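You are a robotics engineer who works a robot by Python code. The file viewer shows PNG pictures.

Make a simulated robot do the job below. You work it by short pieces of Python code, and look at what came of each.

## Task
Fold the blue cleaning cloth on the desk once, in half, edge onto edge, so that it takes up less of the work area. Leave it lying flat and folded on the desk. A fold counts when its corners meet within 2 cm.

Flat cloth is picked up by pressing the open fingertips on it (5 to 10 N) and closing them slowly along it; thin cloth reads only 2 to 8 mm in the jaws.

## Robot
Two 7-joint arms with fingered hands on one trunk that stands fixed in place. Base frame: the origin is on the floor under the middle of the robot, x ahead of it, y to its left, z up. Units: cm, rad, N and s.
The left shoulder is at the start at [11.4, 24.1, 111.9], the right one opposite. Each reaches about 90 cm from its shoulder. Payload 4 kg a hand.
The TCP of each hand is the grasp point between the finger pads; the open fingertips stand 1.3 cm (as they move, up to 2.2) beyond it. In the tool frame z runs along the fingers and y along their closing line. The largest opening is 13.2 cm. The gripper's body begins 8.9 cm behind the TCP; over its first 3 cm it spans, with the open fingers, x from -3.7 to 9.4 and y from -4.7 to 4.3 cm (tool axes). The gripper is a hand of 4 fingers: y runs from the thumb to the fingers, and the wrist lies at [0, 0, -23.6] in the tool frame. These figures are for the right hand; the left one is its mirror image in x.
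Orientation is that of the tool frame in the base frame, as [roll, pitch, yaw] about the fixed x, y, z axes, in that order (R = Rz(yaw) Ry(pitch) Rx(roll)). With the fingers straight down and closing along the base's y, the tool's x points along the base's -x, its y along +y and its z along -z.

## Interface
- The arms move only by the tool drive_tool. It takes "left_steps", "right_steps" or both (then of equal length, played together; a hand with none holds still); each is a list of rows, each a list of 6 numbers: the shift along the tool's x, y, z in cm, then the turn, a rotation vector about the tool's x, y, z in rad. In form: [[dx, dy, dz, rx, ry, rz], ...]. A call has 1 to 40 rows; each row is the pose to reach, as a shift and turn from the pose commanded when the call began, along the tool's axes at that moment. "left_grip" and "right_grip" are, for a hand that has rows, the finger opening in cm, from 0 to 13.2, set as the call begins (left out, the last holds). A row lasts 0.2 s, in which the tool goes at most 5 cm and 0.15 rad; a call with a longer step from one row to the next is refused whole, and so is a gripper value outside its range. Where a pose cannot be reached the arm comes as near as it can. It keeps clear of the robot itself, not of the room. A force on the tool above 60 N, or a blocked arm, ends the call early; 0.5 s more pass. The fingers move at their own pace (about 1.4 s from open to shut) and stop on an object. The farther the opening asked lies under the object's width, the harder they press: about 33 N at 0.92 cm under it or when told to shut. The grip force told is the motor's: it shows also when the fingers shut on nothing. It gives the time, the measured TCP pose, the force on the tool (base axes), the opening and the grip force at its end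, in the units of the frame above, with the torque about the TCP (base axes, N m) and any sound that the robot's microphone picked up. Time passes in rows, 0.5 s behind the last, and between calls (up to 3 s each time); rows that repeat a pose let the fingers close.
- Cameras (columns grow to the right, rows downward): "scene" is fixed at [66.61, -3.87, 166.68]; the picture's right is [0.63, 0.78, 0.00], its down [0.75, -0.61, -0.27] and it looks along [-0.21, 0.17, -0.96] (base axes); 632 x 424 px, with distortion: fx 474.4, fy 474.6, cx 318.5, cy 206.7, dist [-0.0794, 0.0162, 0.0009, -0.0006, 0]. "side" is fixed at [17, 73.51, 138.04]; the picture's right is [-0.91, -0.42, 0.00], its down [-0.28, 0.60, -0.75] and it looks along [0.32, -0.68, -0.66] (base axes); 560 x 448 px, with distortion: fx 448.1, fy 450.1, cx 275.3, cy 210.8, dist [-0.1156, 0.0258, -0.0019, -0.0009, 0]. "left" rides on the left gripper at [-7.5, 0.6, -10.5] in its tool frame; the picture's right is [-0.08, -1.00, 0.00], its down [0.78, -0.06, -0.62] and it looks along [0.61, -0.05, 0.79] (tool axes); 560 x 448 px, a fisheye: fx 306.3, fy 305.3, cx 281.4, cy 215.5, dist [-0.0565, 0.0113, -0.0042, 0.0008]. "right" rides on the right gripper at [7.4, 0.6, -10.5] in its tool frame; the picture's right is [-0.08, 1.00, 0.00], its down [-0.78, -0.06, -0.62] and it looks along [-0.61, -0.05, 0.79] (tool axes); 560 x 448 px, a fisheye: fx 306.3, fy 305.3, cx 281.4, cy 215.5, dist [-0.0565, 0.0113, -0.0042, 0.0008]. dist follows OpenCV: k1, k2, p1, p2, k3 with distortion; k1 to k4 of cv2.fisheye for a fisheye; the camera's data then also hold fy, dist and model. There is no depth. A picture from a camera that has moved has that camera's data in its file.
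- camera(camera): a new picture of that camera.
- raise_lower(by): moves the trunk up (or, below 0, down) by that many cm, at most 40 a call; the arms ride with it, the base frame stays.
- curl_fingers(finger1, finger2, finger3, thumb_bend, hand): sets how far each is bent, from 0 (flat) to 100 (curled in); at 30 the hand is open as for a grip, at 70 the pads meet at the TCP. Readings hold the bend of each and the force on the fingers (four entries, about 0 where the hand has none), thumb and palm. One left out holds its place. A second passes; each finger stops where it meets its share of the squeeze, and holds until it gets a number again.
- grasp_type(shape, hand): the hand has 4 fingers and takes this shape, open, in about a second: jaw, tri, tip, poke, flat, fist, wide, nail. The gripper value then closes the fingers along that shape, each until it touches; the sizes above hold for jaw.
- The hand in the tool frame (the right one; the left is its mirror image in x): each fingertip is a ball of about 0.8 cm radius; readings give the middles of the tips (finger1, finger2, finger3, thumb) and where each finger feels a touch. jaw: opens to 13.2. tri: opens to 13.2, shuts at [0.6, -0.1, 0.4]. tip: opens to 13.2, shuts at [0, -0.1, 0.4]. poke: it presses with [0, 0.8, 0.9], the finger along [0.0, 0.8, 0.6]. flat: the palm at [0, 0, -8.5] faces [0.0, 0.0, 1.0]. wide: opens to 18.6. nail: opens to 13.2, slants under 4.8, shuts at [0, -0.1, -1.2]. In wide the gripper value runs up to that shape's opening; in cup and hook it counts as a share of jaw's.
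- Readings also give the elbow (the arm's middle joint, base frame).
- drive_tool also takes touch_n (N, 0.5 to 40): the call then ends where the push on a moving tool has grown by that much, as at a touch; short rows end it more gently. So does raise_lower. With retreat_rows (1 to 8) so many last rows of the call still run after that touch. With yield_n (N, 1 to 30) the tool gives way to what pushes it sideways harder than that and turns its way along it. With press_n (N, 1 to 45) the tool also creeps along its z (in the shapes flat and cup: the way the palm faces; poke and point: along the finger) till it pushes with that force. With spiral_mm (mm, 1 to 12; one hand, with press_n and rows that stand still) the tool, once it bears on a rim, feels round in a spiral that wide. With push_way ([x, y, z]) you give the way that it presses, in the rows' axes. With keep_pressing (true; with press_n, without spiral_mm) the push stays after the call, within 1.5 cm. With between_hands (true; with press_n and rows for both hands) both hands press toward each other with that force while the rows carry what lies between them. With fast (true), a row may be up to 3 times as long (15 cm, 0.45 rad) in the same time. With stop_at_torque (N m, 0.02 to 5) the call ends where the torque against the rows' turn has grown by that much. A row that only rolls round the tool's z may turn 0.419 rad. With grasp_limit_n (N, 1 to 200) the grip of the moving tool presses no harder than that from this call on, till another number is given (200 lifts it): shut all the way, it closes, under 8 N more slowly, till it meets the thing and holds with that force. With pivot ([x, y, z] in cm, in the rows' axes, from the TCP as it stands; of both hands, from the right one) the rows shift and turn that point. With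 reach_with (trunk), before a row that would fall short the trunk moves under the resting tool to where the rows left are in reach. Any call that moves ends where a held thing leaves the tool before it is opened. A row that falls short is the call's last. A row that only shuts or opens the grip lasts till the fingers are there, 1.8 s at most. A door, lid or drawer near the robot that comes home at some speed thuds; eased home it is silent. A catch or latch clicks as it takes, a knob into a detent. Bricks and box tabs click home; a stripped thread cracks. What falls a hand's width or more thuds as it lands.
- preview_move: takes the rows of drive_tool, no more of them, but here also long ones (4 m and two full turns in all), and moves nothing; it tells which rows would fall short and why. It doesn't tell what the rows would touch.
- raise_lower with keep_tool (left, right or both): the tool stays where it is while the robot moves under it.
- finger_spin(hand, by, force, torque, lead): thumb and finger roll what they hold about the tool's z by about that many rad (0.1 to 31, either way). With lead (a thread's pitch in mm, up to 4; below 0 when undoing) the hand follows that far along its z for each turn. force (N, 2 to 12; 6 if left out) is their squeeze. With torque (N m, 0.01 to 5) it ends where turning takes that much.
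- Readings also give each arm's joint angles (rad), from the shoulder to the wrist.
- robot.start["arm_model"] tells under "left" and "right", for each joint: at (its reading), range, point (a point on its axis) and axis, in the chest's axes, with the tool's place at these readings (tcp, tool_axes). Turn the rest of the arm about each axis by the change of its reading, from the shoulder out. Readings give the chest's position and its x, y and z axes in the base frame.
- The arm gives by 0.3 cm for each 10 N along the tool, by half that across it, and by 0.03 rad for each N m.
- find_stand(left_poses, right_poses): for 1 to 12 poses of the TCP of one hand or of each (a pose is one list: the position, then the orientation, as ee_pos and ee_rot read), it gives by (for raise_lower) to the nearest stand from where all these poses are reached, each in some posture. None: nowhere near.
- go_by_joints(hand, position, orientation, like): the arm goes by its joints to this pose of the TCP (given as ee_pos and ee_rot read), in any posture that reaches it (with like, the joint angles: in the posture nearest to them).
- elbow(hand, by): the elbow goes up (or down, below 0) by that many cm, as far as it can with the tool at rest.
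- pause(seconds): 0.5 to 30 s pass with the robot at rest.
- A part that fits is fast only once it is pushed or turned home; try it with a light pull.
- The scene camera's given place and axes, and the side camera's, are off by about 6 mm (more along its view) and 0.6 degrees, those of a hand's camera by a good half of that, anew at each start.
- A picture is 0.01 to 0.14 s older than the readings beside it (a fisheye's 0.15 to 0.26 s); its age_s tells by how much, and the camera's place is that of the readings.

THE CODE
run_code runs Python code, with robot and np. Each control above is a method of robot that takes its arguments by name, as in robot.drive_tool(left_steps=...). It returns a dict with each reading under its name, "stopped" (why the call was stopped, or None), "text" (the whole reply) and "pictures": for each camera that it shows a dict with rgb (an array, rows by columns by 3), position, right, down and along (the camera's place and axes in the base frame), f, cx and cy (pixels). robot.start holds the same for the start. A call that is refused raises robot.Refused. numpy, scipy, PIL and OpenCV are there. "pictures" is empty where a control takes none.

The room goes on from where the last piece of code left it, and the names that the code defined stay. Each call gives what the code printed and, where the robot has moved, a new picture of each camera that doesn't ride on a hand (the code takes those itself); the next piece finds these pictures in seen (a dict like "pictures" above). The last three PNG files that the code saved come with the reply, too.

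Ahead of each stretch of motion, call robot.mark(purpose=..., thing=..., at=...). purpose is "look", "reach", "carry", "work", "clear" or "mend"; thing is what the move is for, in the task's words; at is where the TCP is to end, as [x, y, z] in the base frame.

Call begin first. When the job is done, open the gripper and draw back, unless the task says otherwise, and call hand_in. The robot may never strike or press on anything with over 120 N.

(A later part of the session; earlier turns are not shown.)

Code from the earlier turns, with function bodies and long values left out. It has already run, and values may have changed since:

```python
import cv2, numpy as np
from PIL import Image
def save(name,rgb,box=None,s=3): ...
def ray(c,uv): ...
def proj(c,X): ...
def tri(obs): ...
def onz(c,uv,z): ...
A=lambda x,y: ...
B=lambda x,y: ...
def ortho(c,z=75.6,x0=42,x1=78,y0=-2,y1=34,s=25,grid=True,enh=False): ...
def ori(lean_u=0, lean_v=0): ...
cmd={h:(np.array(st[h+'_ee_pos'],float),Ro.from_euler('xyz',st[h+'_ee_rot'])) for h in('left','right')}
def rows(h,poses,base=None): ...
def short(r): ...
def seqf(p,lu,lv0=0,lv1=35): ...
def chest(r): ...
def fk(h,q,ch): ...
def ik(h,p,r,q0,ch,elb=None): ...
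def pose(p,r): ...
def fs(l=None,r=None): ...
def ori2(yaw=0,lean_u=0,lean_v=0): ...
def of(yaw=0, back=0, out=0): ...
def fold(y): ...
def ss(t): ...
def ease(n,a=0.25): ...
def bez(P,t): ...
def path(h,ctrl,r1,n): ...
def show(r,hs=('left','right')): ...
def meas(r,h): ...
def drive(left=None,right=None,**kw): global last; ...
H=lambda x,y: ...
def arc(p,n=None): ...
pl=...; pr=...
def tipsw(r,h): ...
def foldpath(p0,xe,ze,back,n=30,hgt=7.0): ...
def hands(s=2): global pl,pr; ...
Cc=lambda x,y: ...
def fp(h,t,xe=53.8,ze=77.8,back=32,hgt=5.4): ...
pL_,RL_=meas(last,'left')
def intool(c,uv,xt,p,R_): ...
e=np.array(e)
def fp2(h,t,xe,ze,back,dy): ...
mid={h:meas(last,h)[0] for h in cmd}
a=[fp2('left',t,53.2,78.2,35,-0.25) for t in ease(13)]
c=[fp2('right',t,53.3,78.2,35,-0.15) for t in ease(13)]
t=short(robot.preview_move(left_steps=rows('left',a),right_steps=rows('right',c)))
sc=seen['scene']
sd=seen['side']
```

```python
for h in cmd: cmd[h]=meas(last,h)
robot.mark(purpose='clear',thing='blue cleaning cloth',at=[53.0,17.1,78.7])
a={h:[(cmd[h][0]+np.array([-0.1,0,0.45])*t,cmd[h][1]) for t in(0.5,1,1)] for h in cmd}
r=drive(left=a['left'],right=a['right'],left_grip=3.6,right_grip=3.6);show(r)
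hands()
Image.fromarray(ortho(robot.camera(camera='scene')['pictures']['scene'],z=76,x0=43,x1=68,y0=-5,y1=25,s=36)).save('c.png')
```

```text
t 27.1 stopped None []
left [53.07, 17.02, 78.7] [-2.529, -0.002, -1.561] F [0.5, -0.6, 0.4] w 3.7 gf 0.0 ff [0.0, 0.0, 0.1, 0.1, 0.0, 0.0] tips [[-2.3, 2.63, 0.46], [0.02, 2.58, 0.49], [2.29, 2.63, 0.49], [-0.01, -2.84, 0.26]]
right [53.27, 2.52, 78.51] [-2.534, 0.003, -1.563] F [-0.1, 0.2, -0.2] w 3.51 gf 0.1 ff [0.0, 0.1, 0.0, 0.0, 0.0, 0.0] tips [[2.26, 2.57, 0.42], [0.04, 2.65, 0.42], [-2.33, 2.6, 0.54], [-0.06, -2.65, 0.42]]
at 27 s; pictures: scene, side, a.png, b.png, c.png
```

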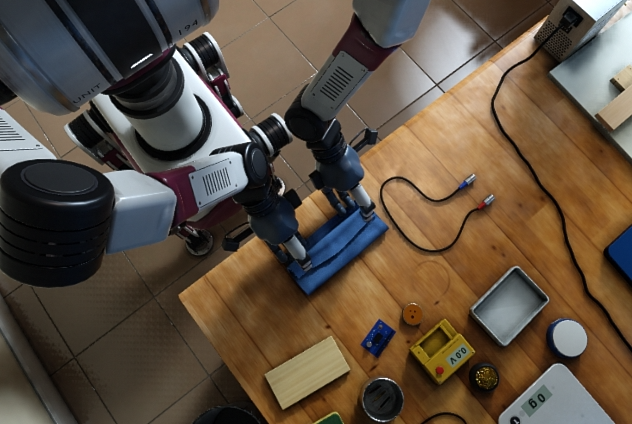

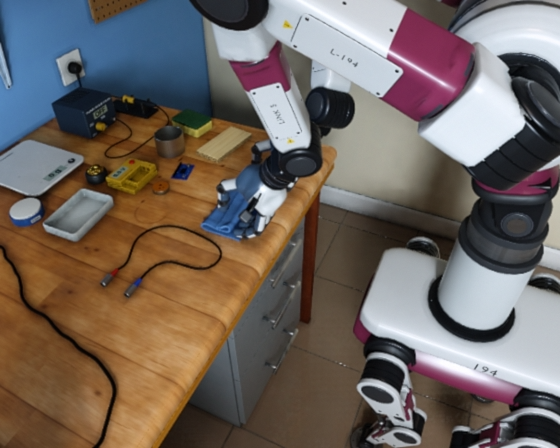

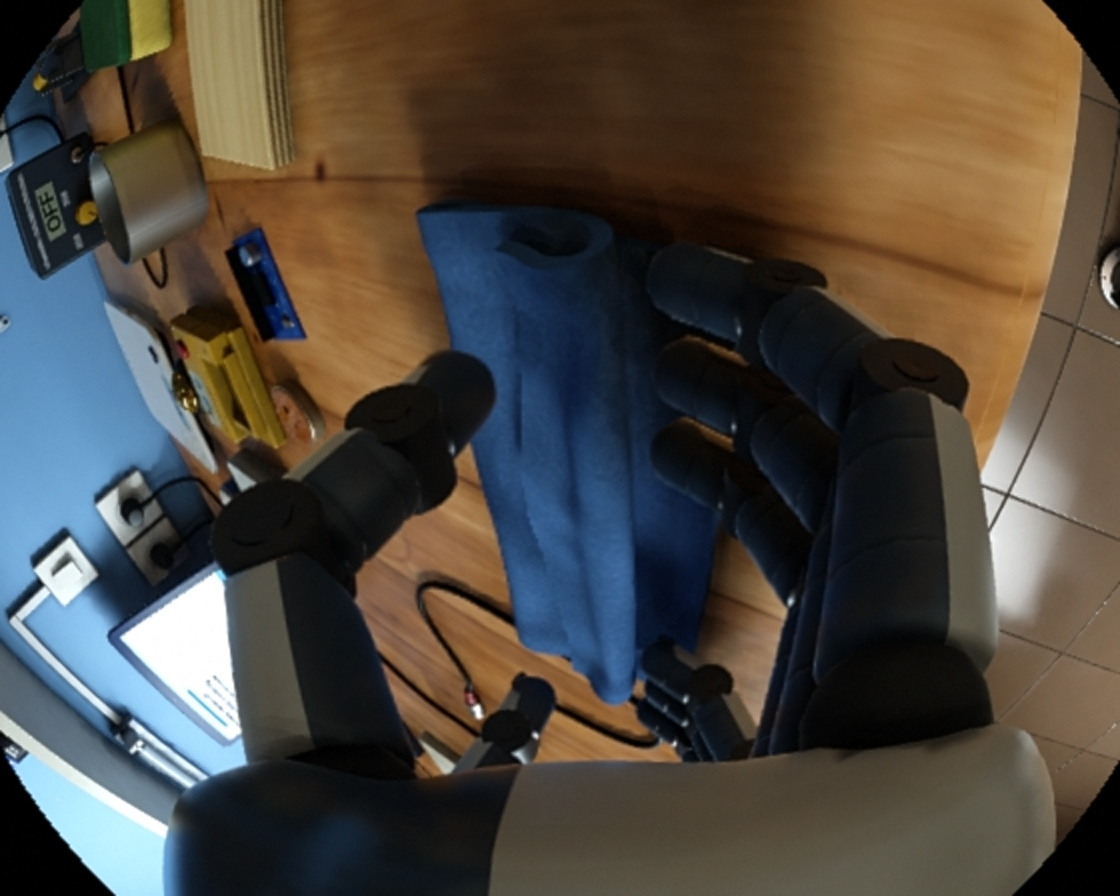

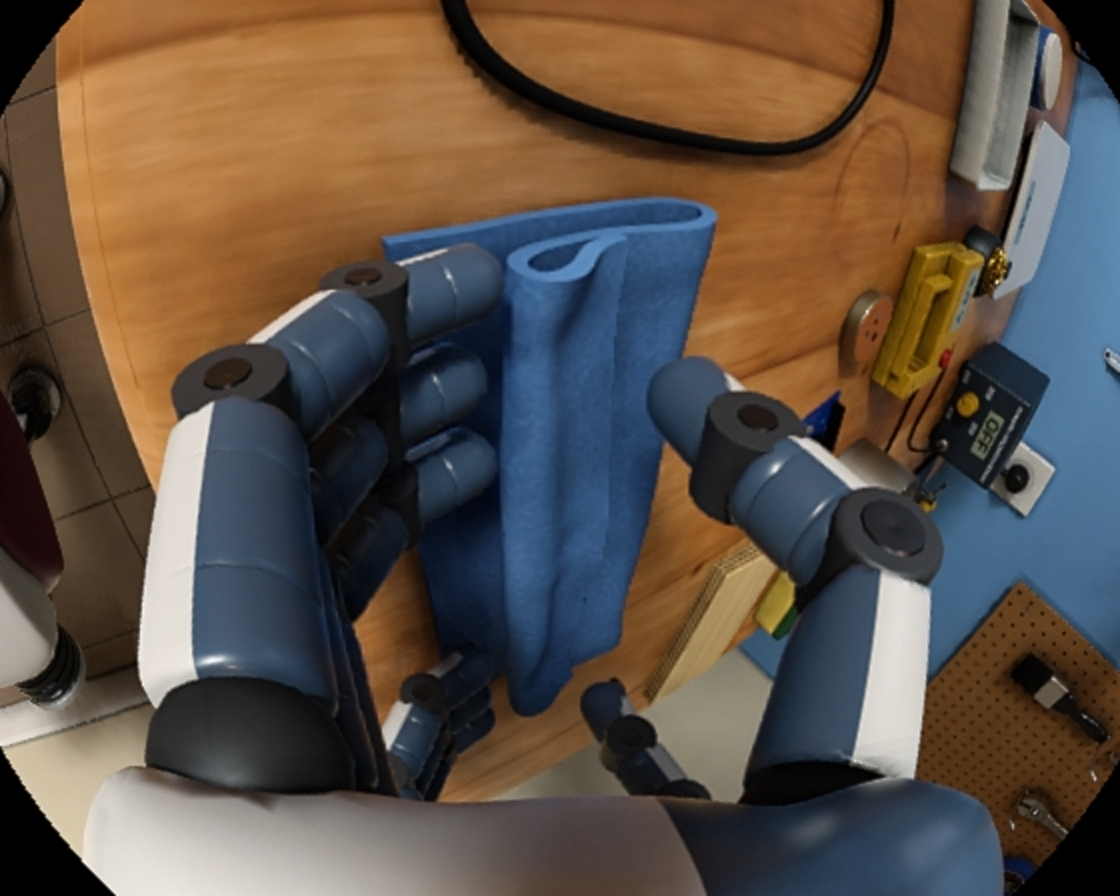

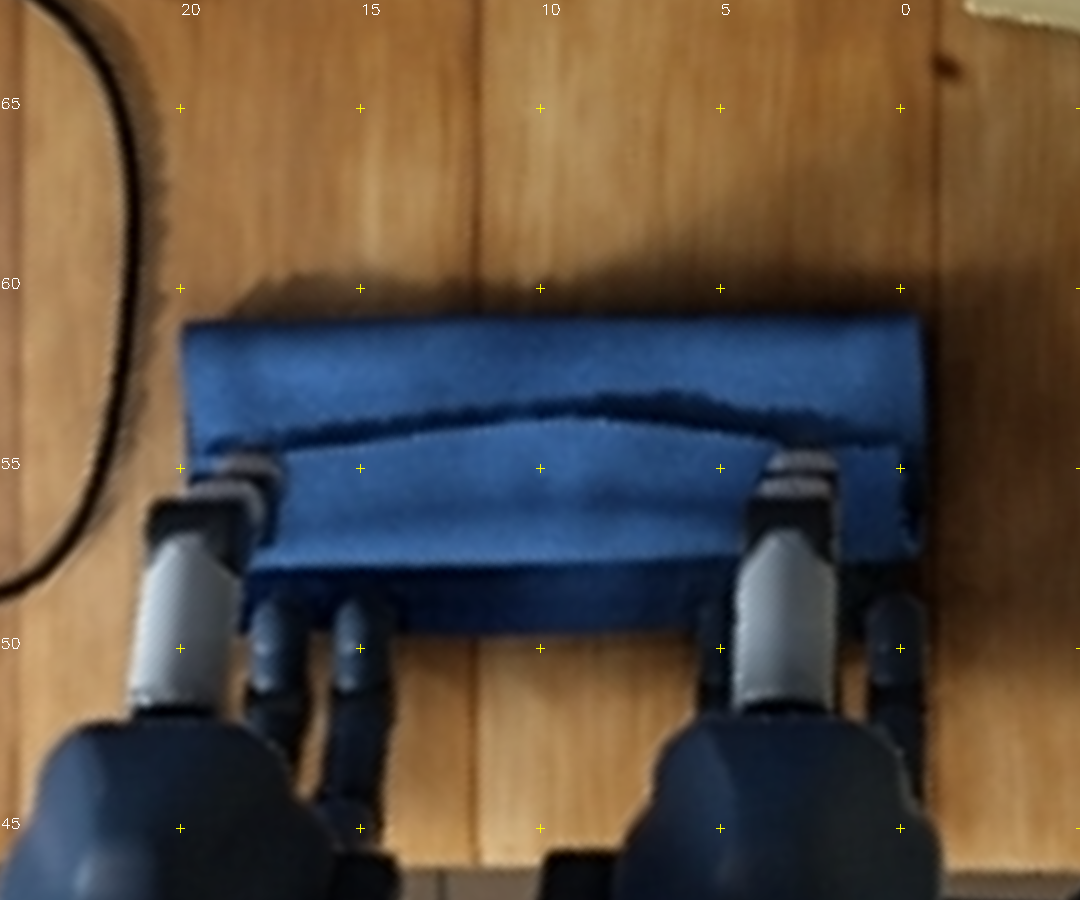

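```python
sc=seen['scene'];sd=seen['side']
def vert(c,y,x0=47,x1=62,z0=74,z1=80,s=70,gain=1):
    xs=np.arange(x0,x1,1/s);zs=np.arange(z1,z0,-1/s)
    Zz,Xx=np.meshgrid(zs,xs,indexing='ij')
    uv=proj(c,np.stack([Xx.ravel(),np.full(Xx.size,y),Zz.ravel()],1)).reshape(Xx.shape+(2,)).astype(np.float32)
    im=cv2.remap(np.ascontiguousarray(c['rgb']),uv[...,0],uv[...,1],cv2.INTER_CUBIC)
    im=np.ascontiguousarray(np.clip(im*float(gain),0,255).astype(np.uint8))
    for x in range(x0,x1):
        for z in range(z0,z1): cv2.drawMarker(im,(int((x-x0)*s),int((z1-z)*s)),(255,255,0),cv2.MARKER_CROSS,6,1)
        cv2.putText(im,str(x),(int((x-x0)*s),12),0,.45,(255,255,255),1)
    for z in range(z0,z1): cv2.putText(im,str(z),(0,int((z1-z)*s)),0,.45,(255,255,255),1)
    return im
Image.fromarray(np.vstack([vert(pl,20.3),vert(sd,19.8),vert(pr,-0.2,gain=2.5)])).save('a.png')
print(tipsw(last,'left').round(2),tipsw(last,'right').round(2))
for nm,a,b in(('flap corner R',(497,250),None),):
    pass
o=lambda px,py:np.array([68-py/36,25-px/36,76.])
for nm,uvh,pxy in(('corner',(497,250),(900,446)),('loop',(612,238),(915,556)),('fold',(419,213),(918,318))):
    print(nm,tri([(pr,H(*uvh)),(sc,proj(sc,o(*pxy))[0])]))
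for nm,uvh,pxy in(('mid edge',(603,560),(580,419)),('fold',(716,215),(184,324)),('corner',(627,237),(200,455))):
    print(nm,tri([(pl,H(*uvh)),(sc,proj(sc,o(*pxy))[0])]))
save('b.png',sd['rgb'],(190,170,290,250),10)
```

```text
[[51.16 19.3  76.81]
 [51.24 16.98 76.82]
 [51.22 14.71 76.79]
 [55.54 17.06 80.12]] [[51.42  0.25 76.69]
 [51.33  2.47 76.65]
 [51.43  4.84 76.59]
 [55.68  2.6  79.68]]
corner (array([55.78498707, -0.0961197 , 77.30600115]), [0.05, 0.05])
loop (array([52.80510538, -0.6177297 , 77.07947482]), [0.18, 0.18])
fold (array([59.20521326, -0.5128367 , 76.53278732]), [0.01, 0.01])
mid edge (array([56.43920553,  8.64224886, 77.41775378]), [0.09, 0.09])
fold (array([59.10035288, 19.87857336, 76.53409462]), [0.14, 0.14])
corner (array([55.60964186, 19.50772517, 76.75282231]), [0.3, 0.3])
at 27 s; pictures: a.png, b.png
```

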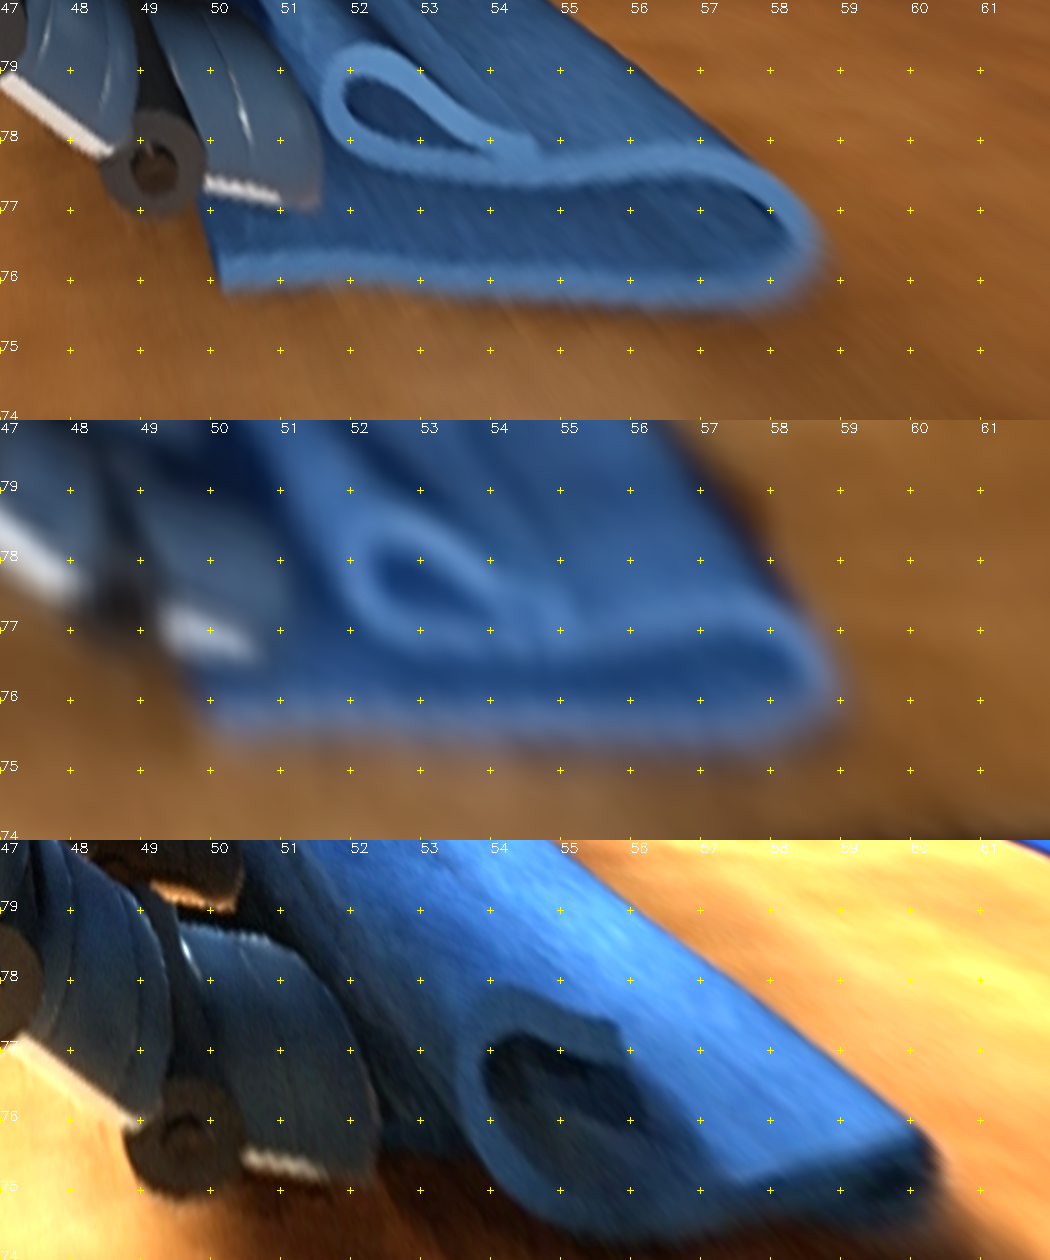

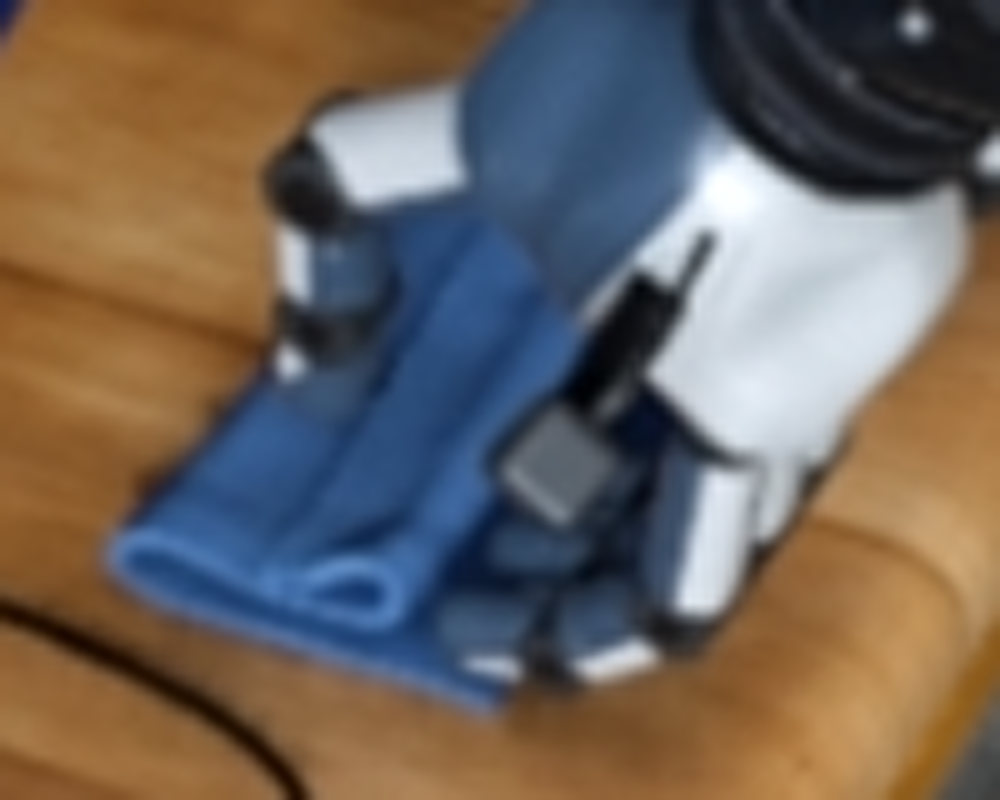

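```python
for h in cmd: cmd[h]=meas(last,h)
th={h:np.array(last[h+'_fingertips'][3]) for h in cmd}
t0={h:tipsw(last,h)[3] for h in cmd}
def at_thumb(h,p,b):
    R_=of(0.5,b);return (np.array(p)-R_.apply(th[h]),R_)
seq={}
for h in cmd:
    y=t0[h][1];s=[]
    for t in ease(9):
        b=35*(1-t);p=bez([t0[h],[56.6,y,79.0],[56.75,y,77.65]],t);s.append(at_thumb(h,p,b))
    for t in ease(8):
        p=bez([[56.75,y,77.65],[56.0,y,77.3],[53.3,y,77.35]],t);s.append(at_thumb(h,p,0))
    seq[h]=s
    print(np.array([p+R_.apply(last[h+'_fingertips'][1]) for p,R_ in s])[:,[0,2]].round(2).tolist())
ext={h:[at_thumb(h,[50.8,t0[h][1],77.5],0),at_thumb(h,[50,t0[h][1],81],3)] for h in cmd}
t=short(robot.preview_move(left_steps=rows('left',seq['left']+ext['left']),right_steps=rows('right',seq['right']+ext['right'])));print(t)
if t.startswith('every'):
    robot.mark(purpose='work',thing='blue cleaning cloth',at=[float(a) for a in seq['left'][-1][0]])
    r=drive(left=seq['left'],right=seq['right']);show(r);print(tipsw(r,'left')[3],tipsw(r,'right')[3])
    hands()
    save('c.png',robot.camera(camera='side')['pictures']['side']['rgb'],(190,170,290,250),10)
```

```text
[[51.24, 76.84], [51.25, 76.88], [51.26, 76.96], [51.27, 77.05], [51.28, 77.14], [51.29, 77.24], [51.31, 77.34], [51.33, 77.4], [51.33, 77.42], [51.26, 77.39], [51.03, 77.31], [50.61, 77.23], [50.09, 77.17], [49.46, 77.13], [48.73, 77.11], [48.1, 77.12], [47.88, 77.12]]
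[[51.34, 76.68], [51.34, 76.81], [51.34, 76.99], [51.35, 77.16], [51.36, 77.31], [51.38, 77.45], [51.42, 77.57], [51.44, 77.63], [51.45, 77.65], [51.39, 77.62], [51.15, 77.54], [50.73, 77.46], [50.21, 77.4], [49.58, 77.36], [48.85, 77.34], [48.22, 77.35], [48.0, 77.35]]
every row is in reach
t 31.4 stopped None []
left [50.39, 17.09, 77.59] [3.14, 0.002, -1.56] F [0.3, 0.2, -0.6] w 3.77 gf 0.1 ff [0.0, 0.0, 0.0, 0.1, 0.0, 0.0] tips [[-2.3, 2.63, 0.46], [0.02, 2.58, 0.49], [2.29, 2.63, 0.49], [-0.01, -2.84, 0.26]]
right [50.75, 2.42, 77.88] [-3.133, -0.004, -1.562] F [-0.3, 0.4, 0.2] w 3.54 gf 0.0 ff [0.0, 0.0, 0.0, 0.0, 0.0, 0.1] tips [[2.26, 2.57, 0.42], [0.04, 2.65, 0.42], [-2.33, 2.6, 0.54], [0.01, -2.83, 0.38]]
[53.22930315 17.13118487 77.32549772] [53.58315156  2.43349894 77.52437378]
at 31 s; pictures: scene, side, a.png, b.png, c.png
```

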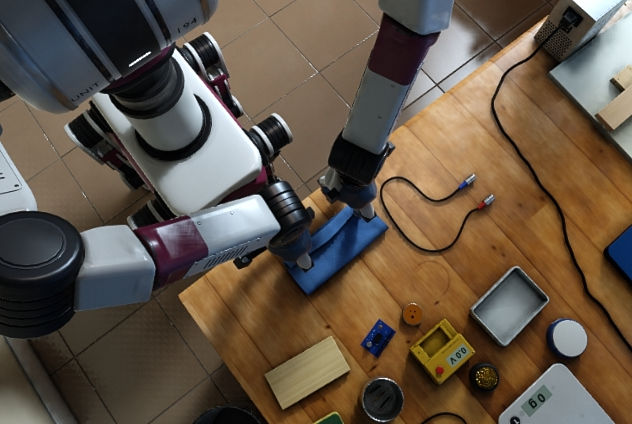

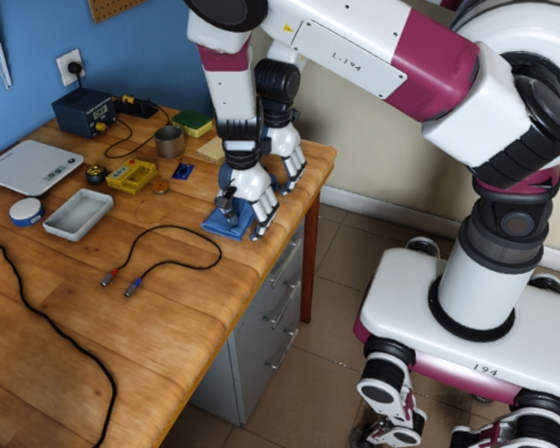

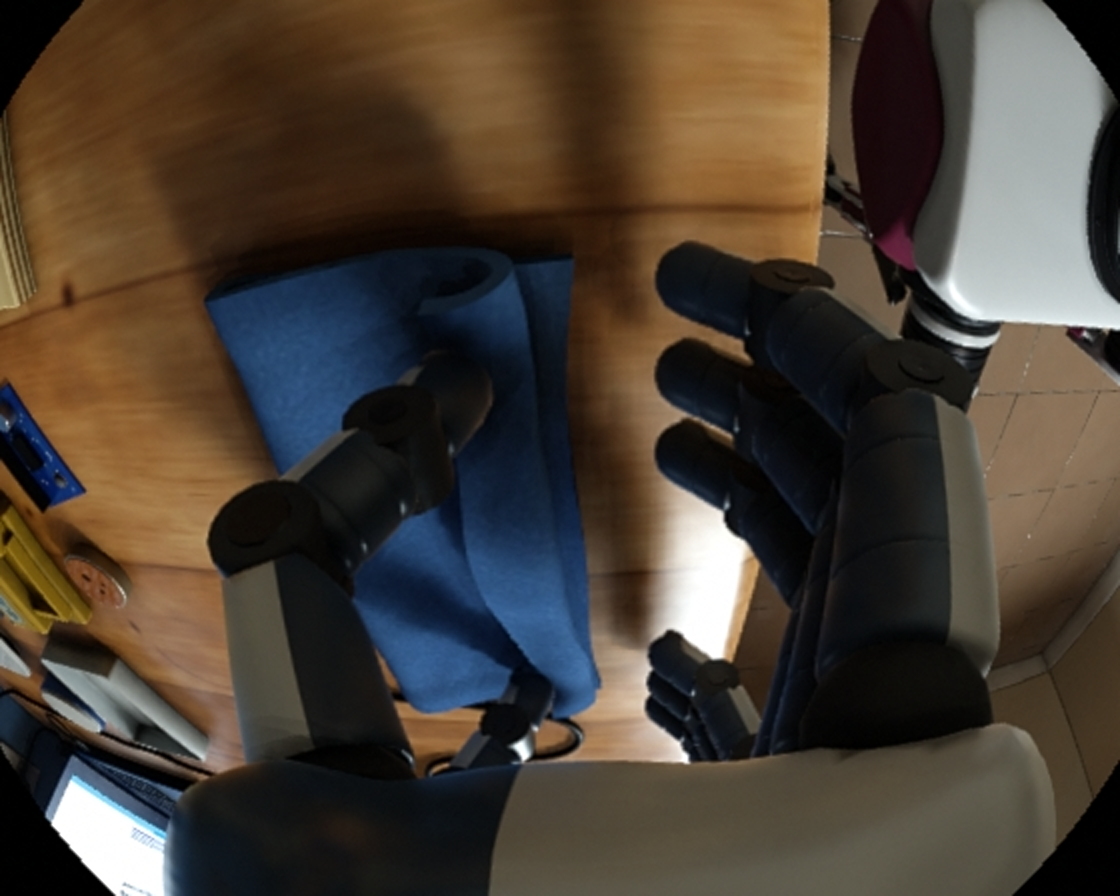

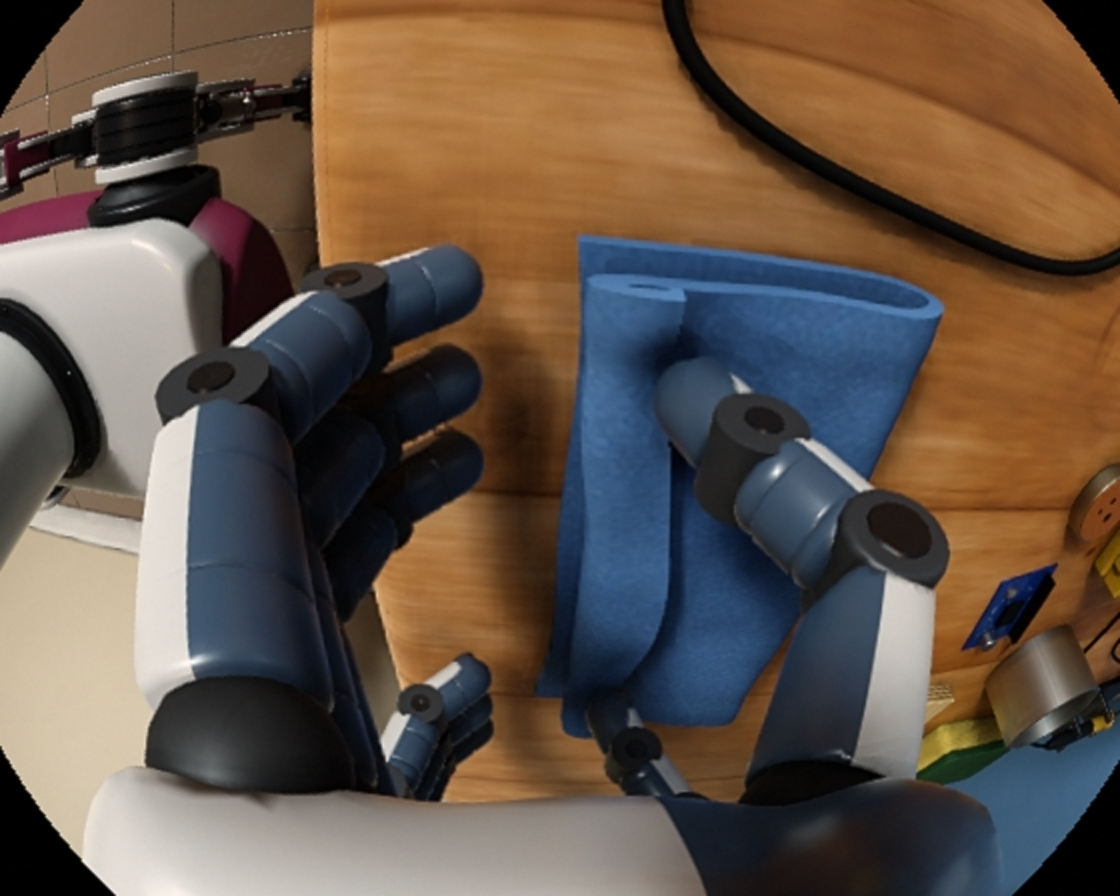

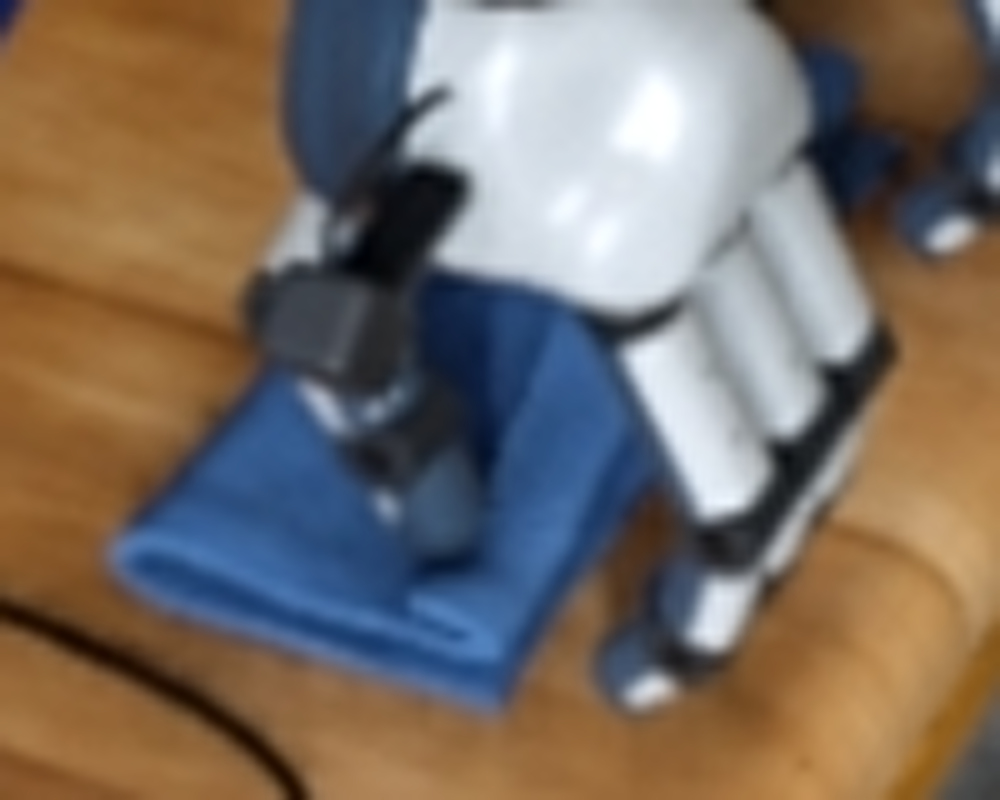

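```python
for h in cmd: cmd[h]=meas(last,h)
th={h:np.array(last[h+'_fingertips'][3]) for h in cmd}
t0={h:tipsw(last,h)[3] for h in cmd}
seq={h:[at_thumb(h,bez([t0[h],[52,t0[h][1],77.2],[49.5,t0[h][1],77.25]],t),0) for t in ease(9)] for h in cmd}
t=short(robot.preview_move(left_steps=rows('left',seq['left']),right_steps=rows('right',seq['right'])));print(t)
if t.startswith('every'):
    robot.mark(purpose='work',thing='blue cleaning cloth',at=[float(a) for a in seq['left'][-1][0]])
    r=drive(left=seq['left'],right=seq['right']);show(r);print(tipsw(r,'left')[3],tipsw(r,'right')[3])
    hands()
    Image.fromarray(ortho(robot.camera(camera='scene')['pictures']['scene'],z=76,x0=43,x1=68,y0=-5,y1=25,s=36)).save('c.png')
```

```text
every row is in reach
t 33.5 stopped None []
left [46.62, 17.06, 77.4] [3.14, 0.002, -1.56] F [-0.1, -1.1, 0.4] w 3.77 gf 0.1 ff [0.0, 0.0, 0.0, 0.0, 0.0, 0.0] tips [[-2.3, 2.63, 0.46], [0.02, 2.58, 0.49], [2.29, 2.63, 0.49], [-0.01, -2.84, 0.26]]
right [46.56, 2.52, 77.55] [3.139, 0.002, -1.563] F [1.0, 0.0, -0.1] w 3.56 gf 0.0 ff [0.1, 0.0, 0.1, 0.1, 0.0, 0.0] tips [[2.26, 2.57, 0.42], [0.04, 2.65, 0.42], [-2.33, 2.6, 0.54], [0.01, -2.83, 0.38]]
[49.45930315 17.10118487 77.13549772] [49.38899123  2.5328306  77.16264485]
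at 34 s; pictures: scene, side, a.png, b.png, c.png
```

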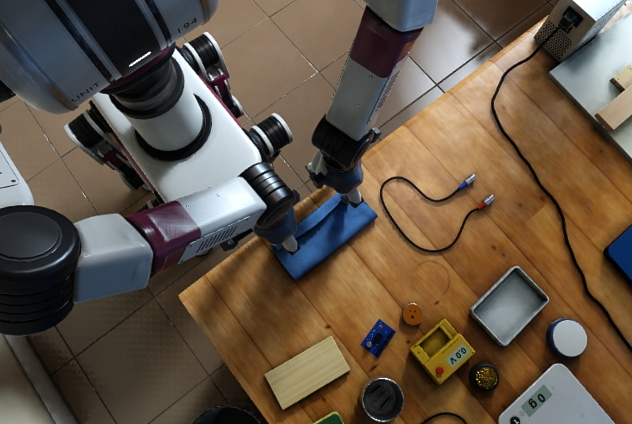

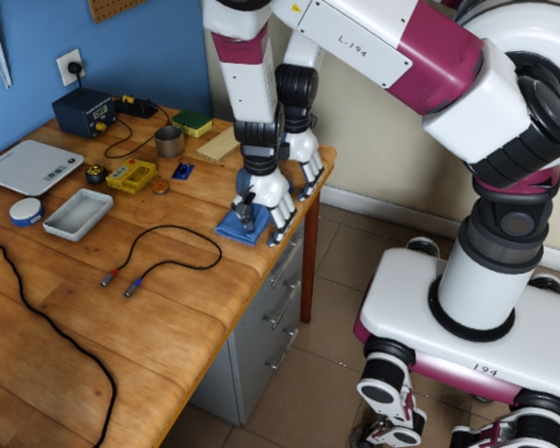

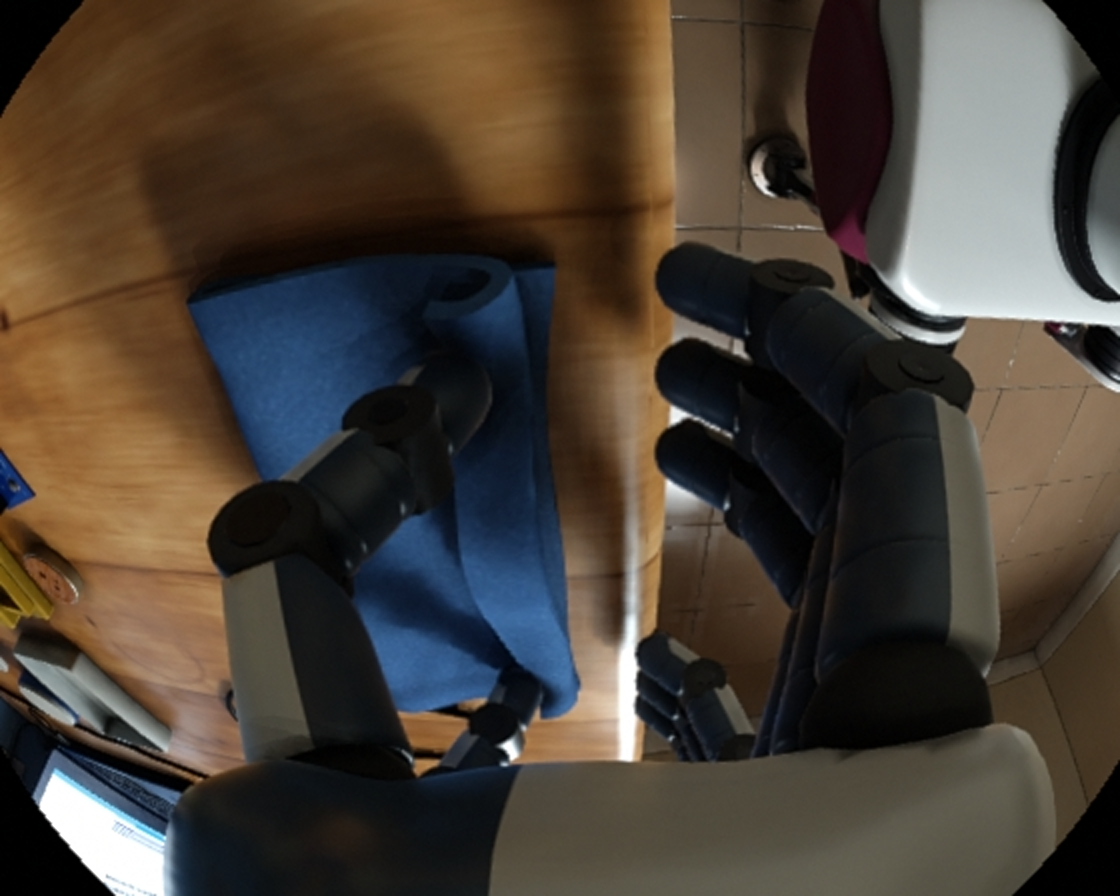

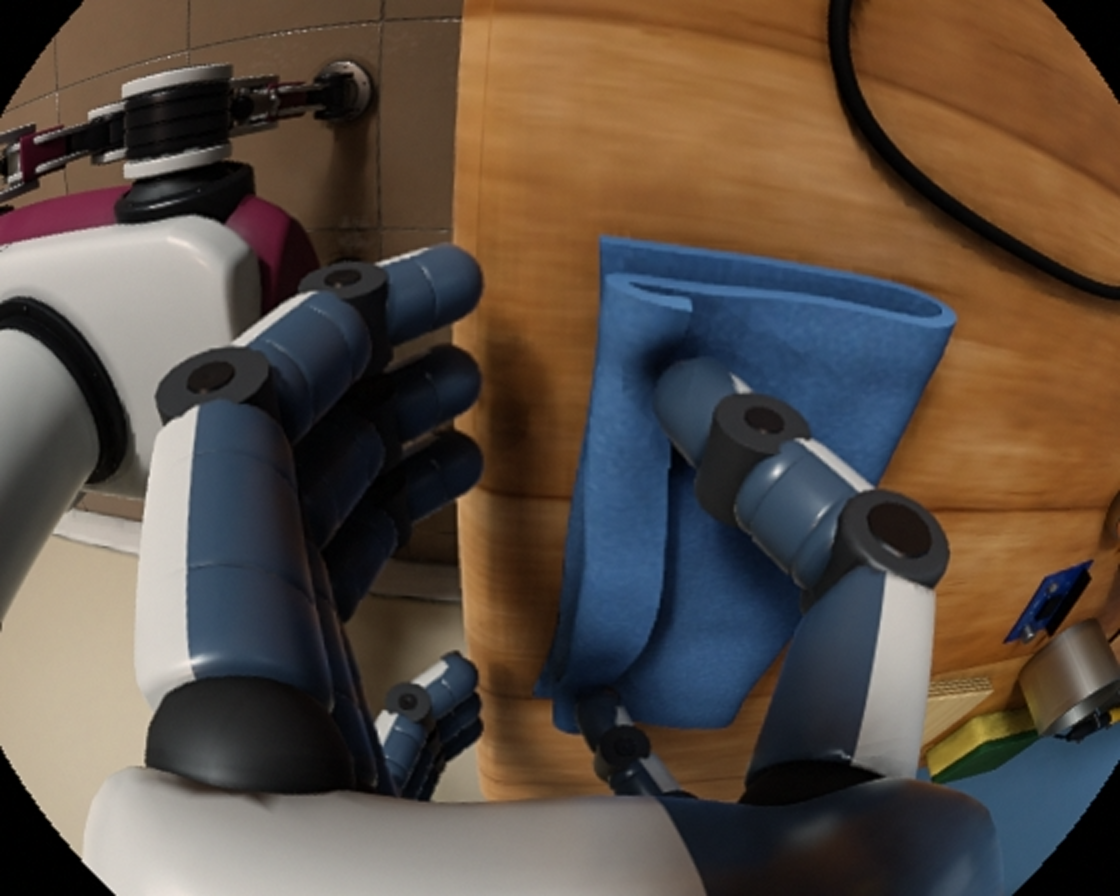

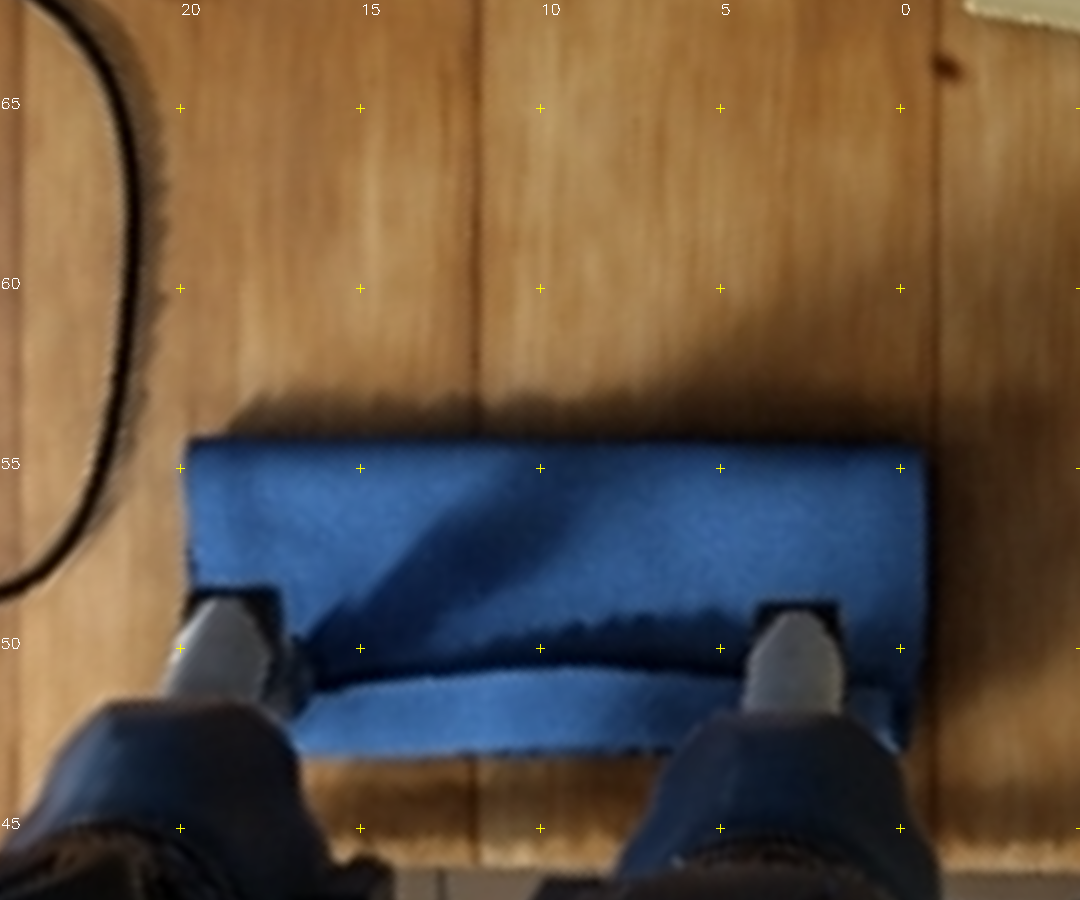

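```python
for h in cmd: cmd[h]=meas(last,h)
t0={h:tipsw(last,h)[3] for h in cmd}
seq={h:[at_thumb(h,t0[h]+bez([[0,0,0],[0,0,0.8],[0.4,0,1.4]],t),0) for t in ease(5)] for h in cmd}
robot.mark(purpose='mend',thing='blue cleaning cloth',at=[float(a) for a in seq['left'][-1][0]])
r=drive(left=seq['left'],right=seq['right']);show(r);print(tipsw(r,'left')[3],tipsw(r,'right')[3])
hands()
save('c.png',robot.camera(camera='side')['pictures']['side']['rgb'],(200,175,300,255),10)
```

```text
t 34.9 stopped None []
left [47.03, 17.21, 78.71] [3.139, 0.002, -1.562] F [0.1, 0.3, 0.1] w 3.77 gf 0.0 ff [0.0, 0.0, 0.0, 0.1, 0.0, 0.1] tips [[-2.3, 2.63, 0.46], [0.02, 2.58, 0.49], [2.29, 2.63, 0.49], [-0.01, -2.84, 0.26]]
right [46.93, 2.33, 79.02] [3.139, 0.002, -1.563] F [-0.2, 0.0, -0.2] w 3.56 gf 0.1 ff [0.1, 0.0, 0.0, 0.0, 0.0, 0.0] tips [[2.26, 2.57, 0.42], [0.04, 2.65, 0.42], [-2.33, 2.6, 0.54], [0.01, -2.83, 0.38]]
[49.86911385 17.24550953 78.44265828] [49.75899123  2.3428306  78.63264485]
at 35 s; pictures: scene, side, a.png, b.png, c.png
```

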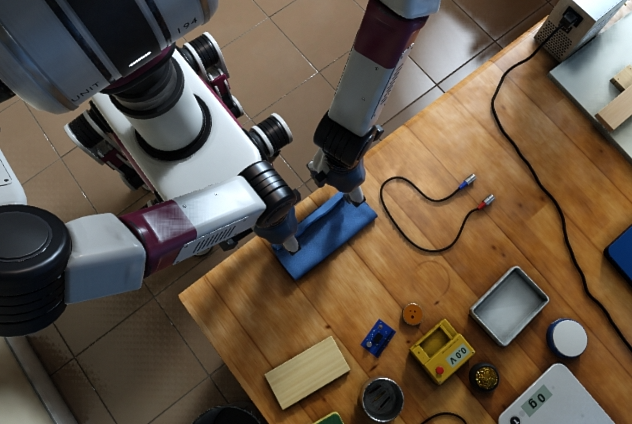

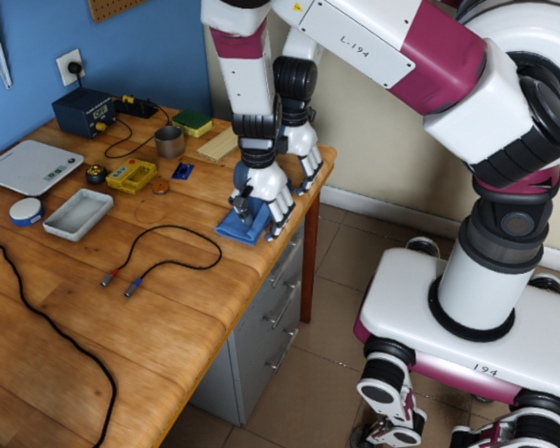

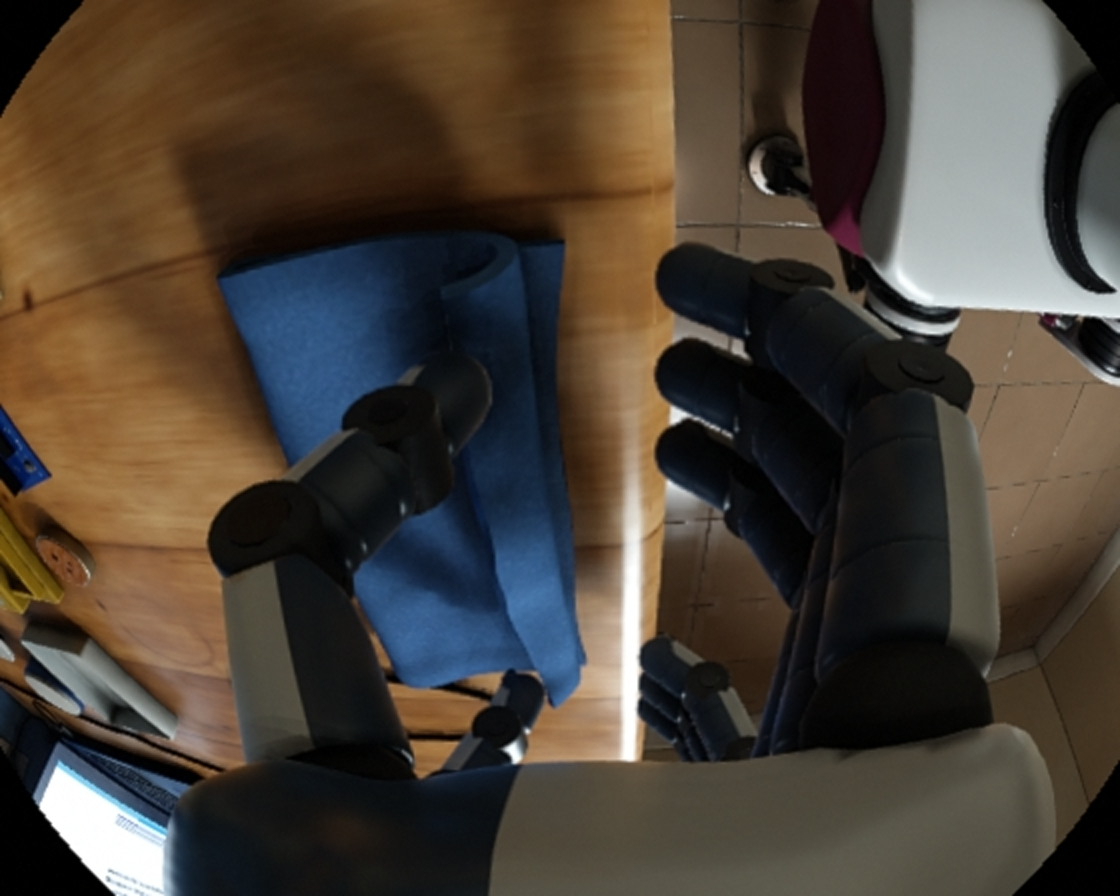

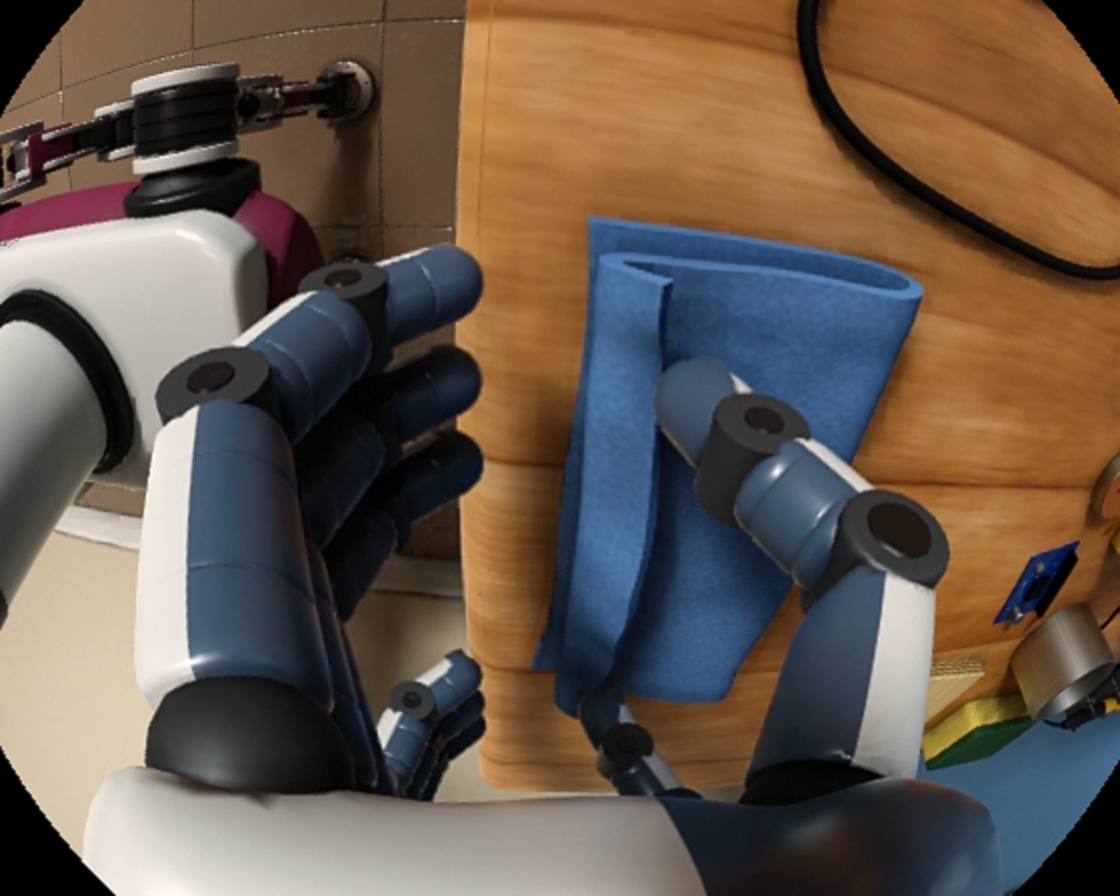

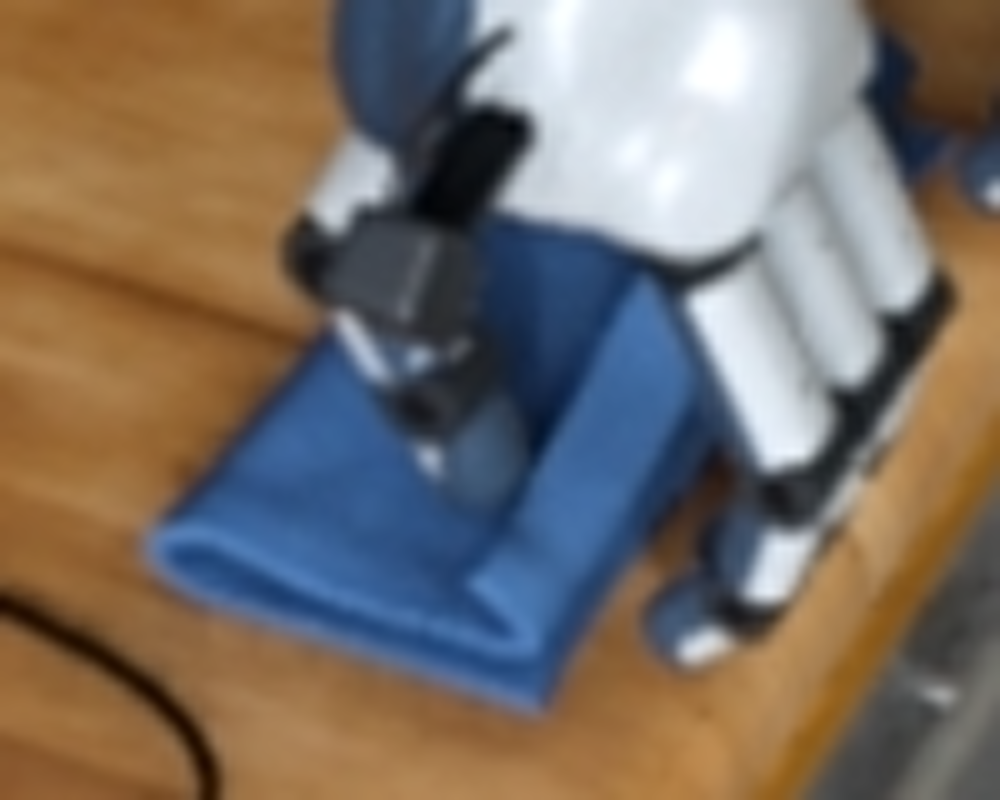

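```python
sc=seen['scene'];sd=seen['side']
D=lambda x,y:(200+(x+.5)/10-.5,175+(y+.5)/10-.5)
print('flapL',tri([(pl,H(671,283)),(sd,D(468,580))]),tri([(pl,H(671,283)),(pr,H(555,707))]))
print('flapR',tri([(pr,H(441,293)),(pl,H(580,718))]))
print('NL',onz(pl,H(588,217),75.55).round(2),onz(sd,D(543,712),75.4).round(2),'NR',onz(pr,H(565,243),75.55).round(2))
Image.fromarray(ortho(sc,z=77.8,x0=42,x1=60,y0=-5,y1=25,s=36)).save('a.png')
save('b.png',np.clip(pr['rgb']*2.2,0,255).astype(np.uint8),(170,100,310,260),7)
```

```text
flapL (array([48.56535765, 19.74998399, 78.38612928]), [0.28, 0.28]) (array([48.77096925, 19.58486792, 77.60068393]), [0.21, 0.21])
flapR (array([4.92878561e+01, 3.42434231e-02, 7.78765244e+01]), [0.14, 0.14])
NL [47.24 20.2  75.55] [46.84 19.56 75.4 ] NR [4.682e+01 3.000e-02 7.555e+01]
at 35 s; pictures: a.png, b.png
```

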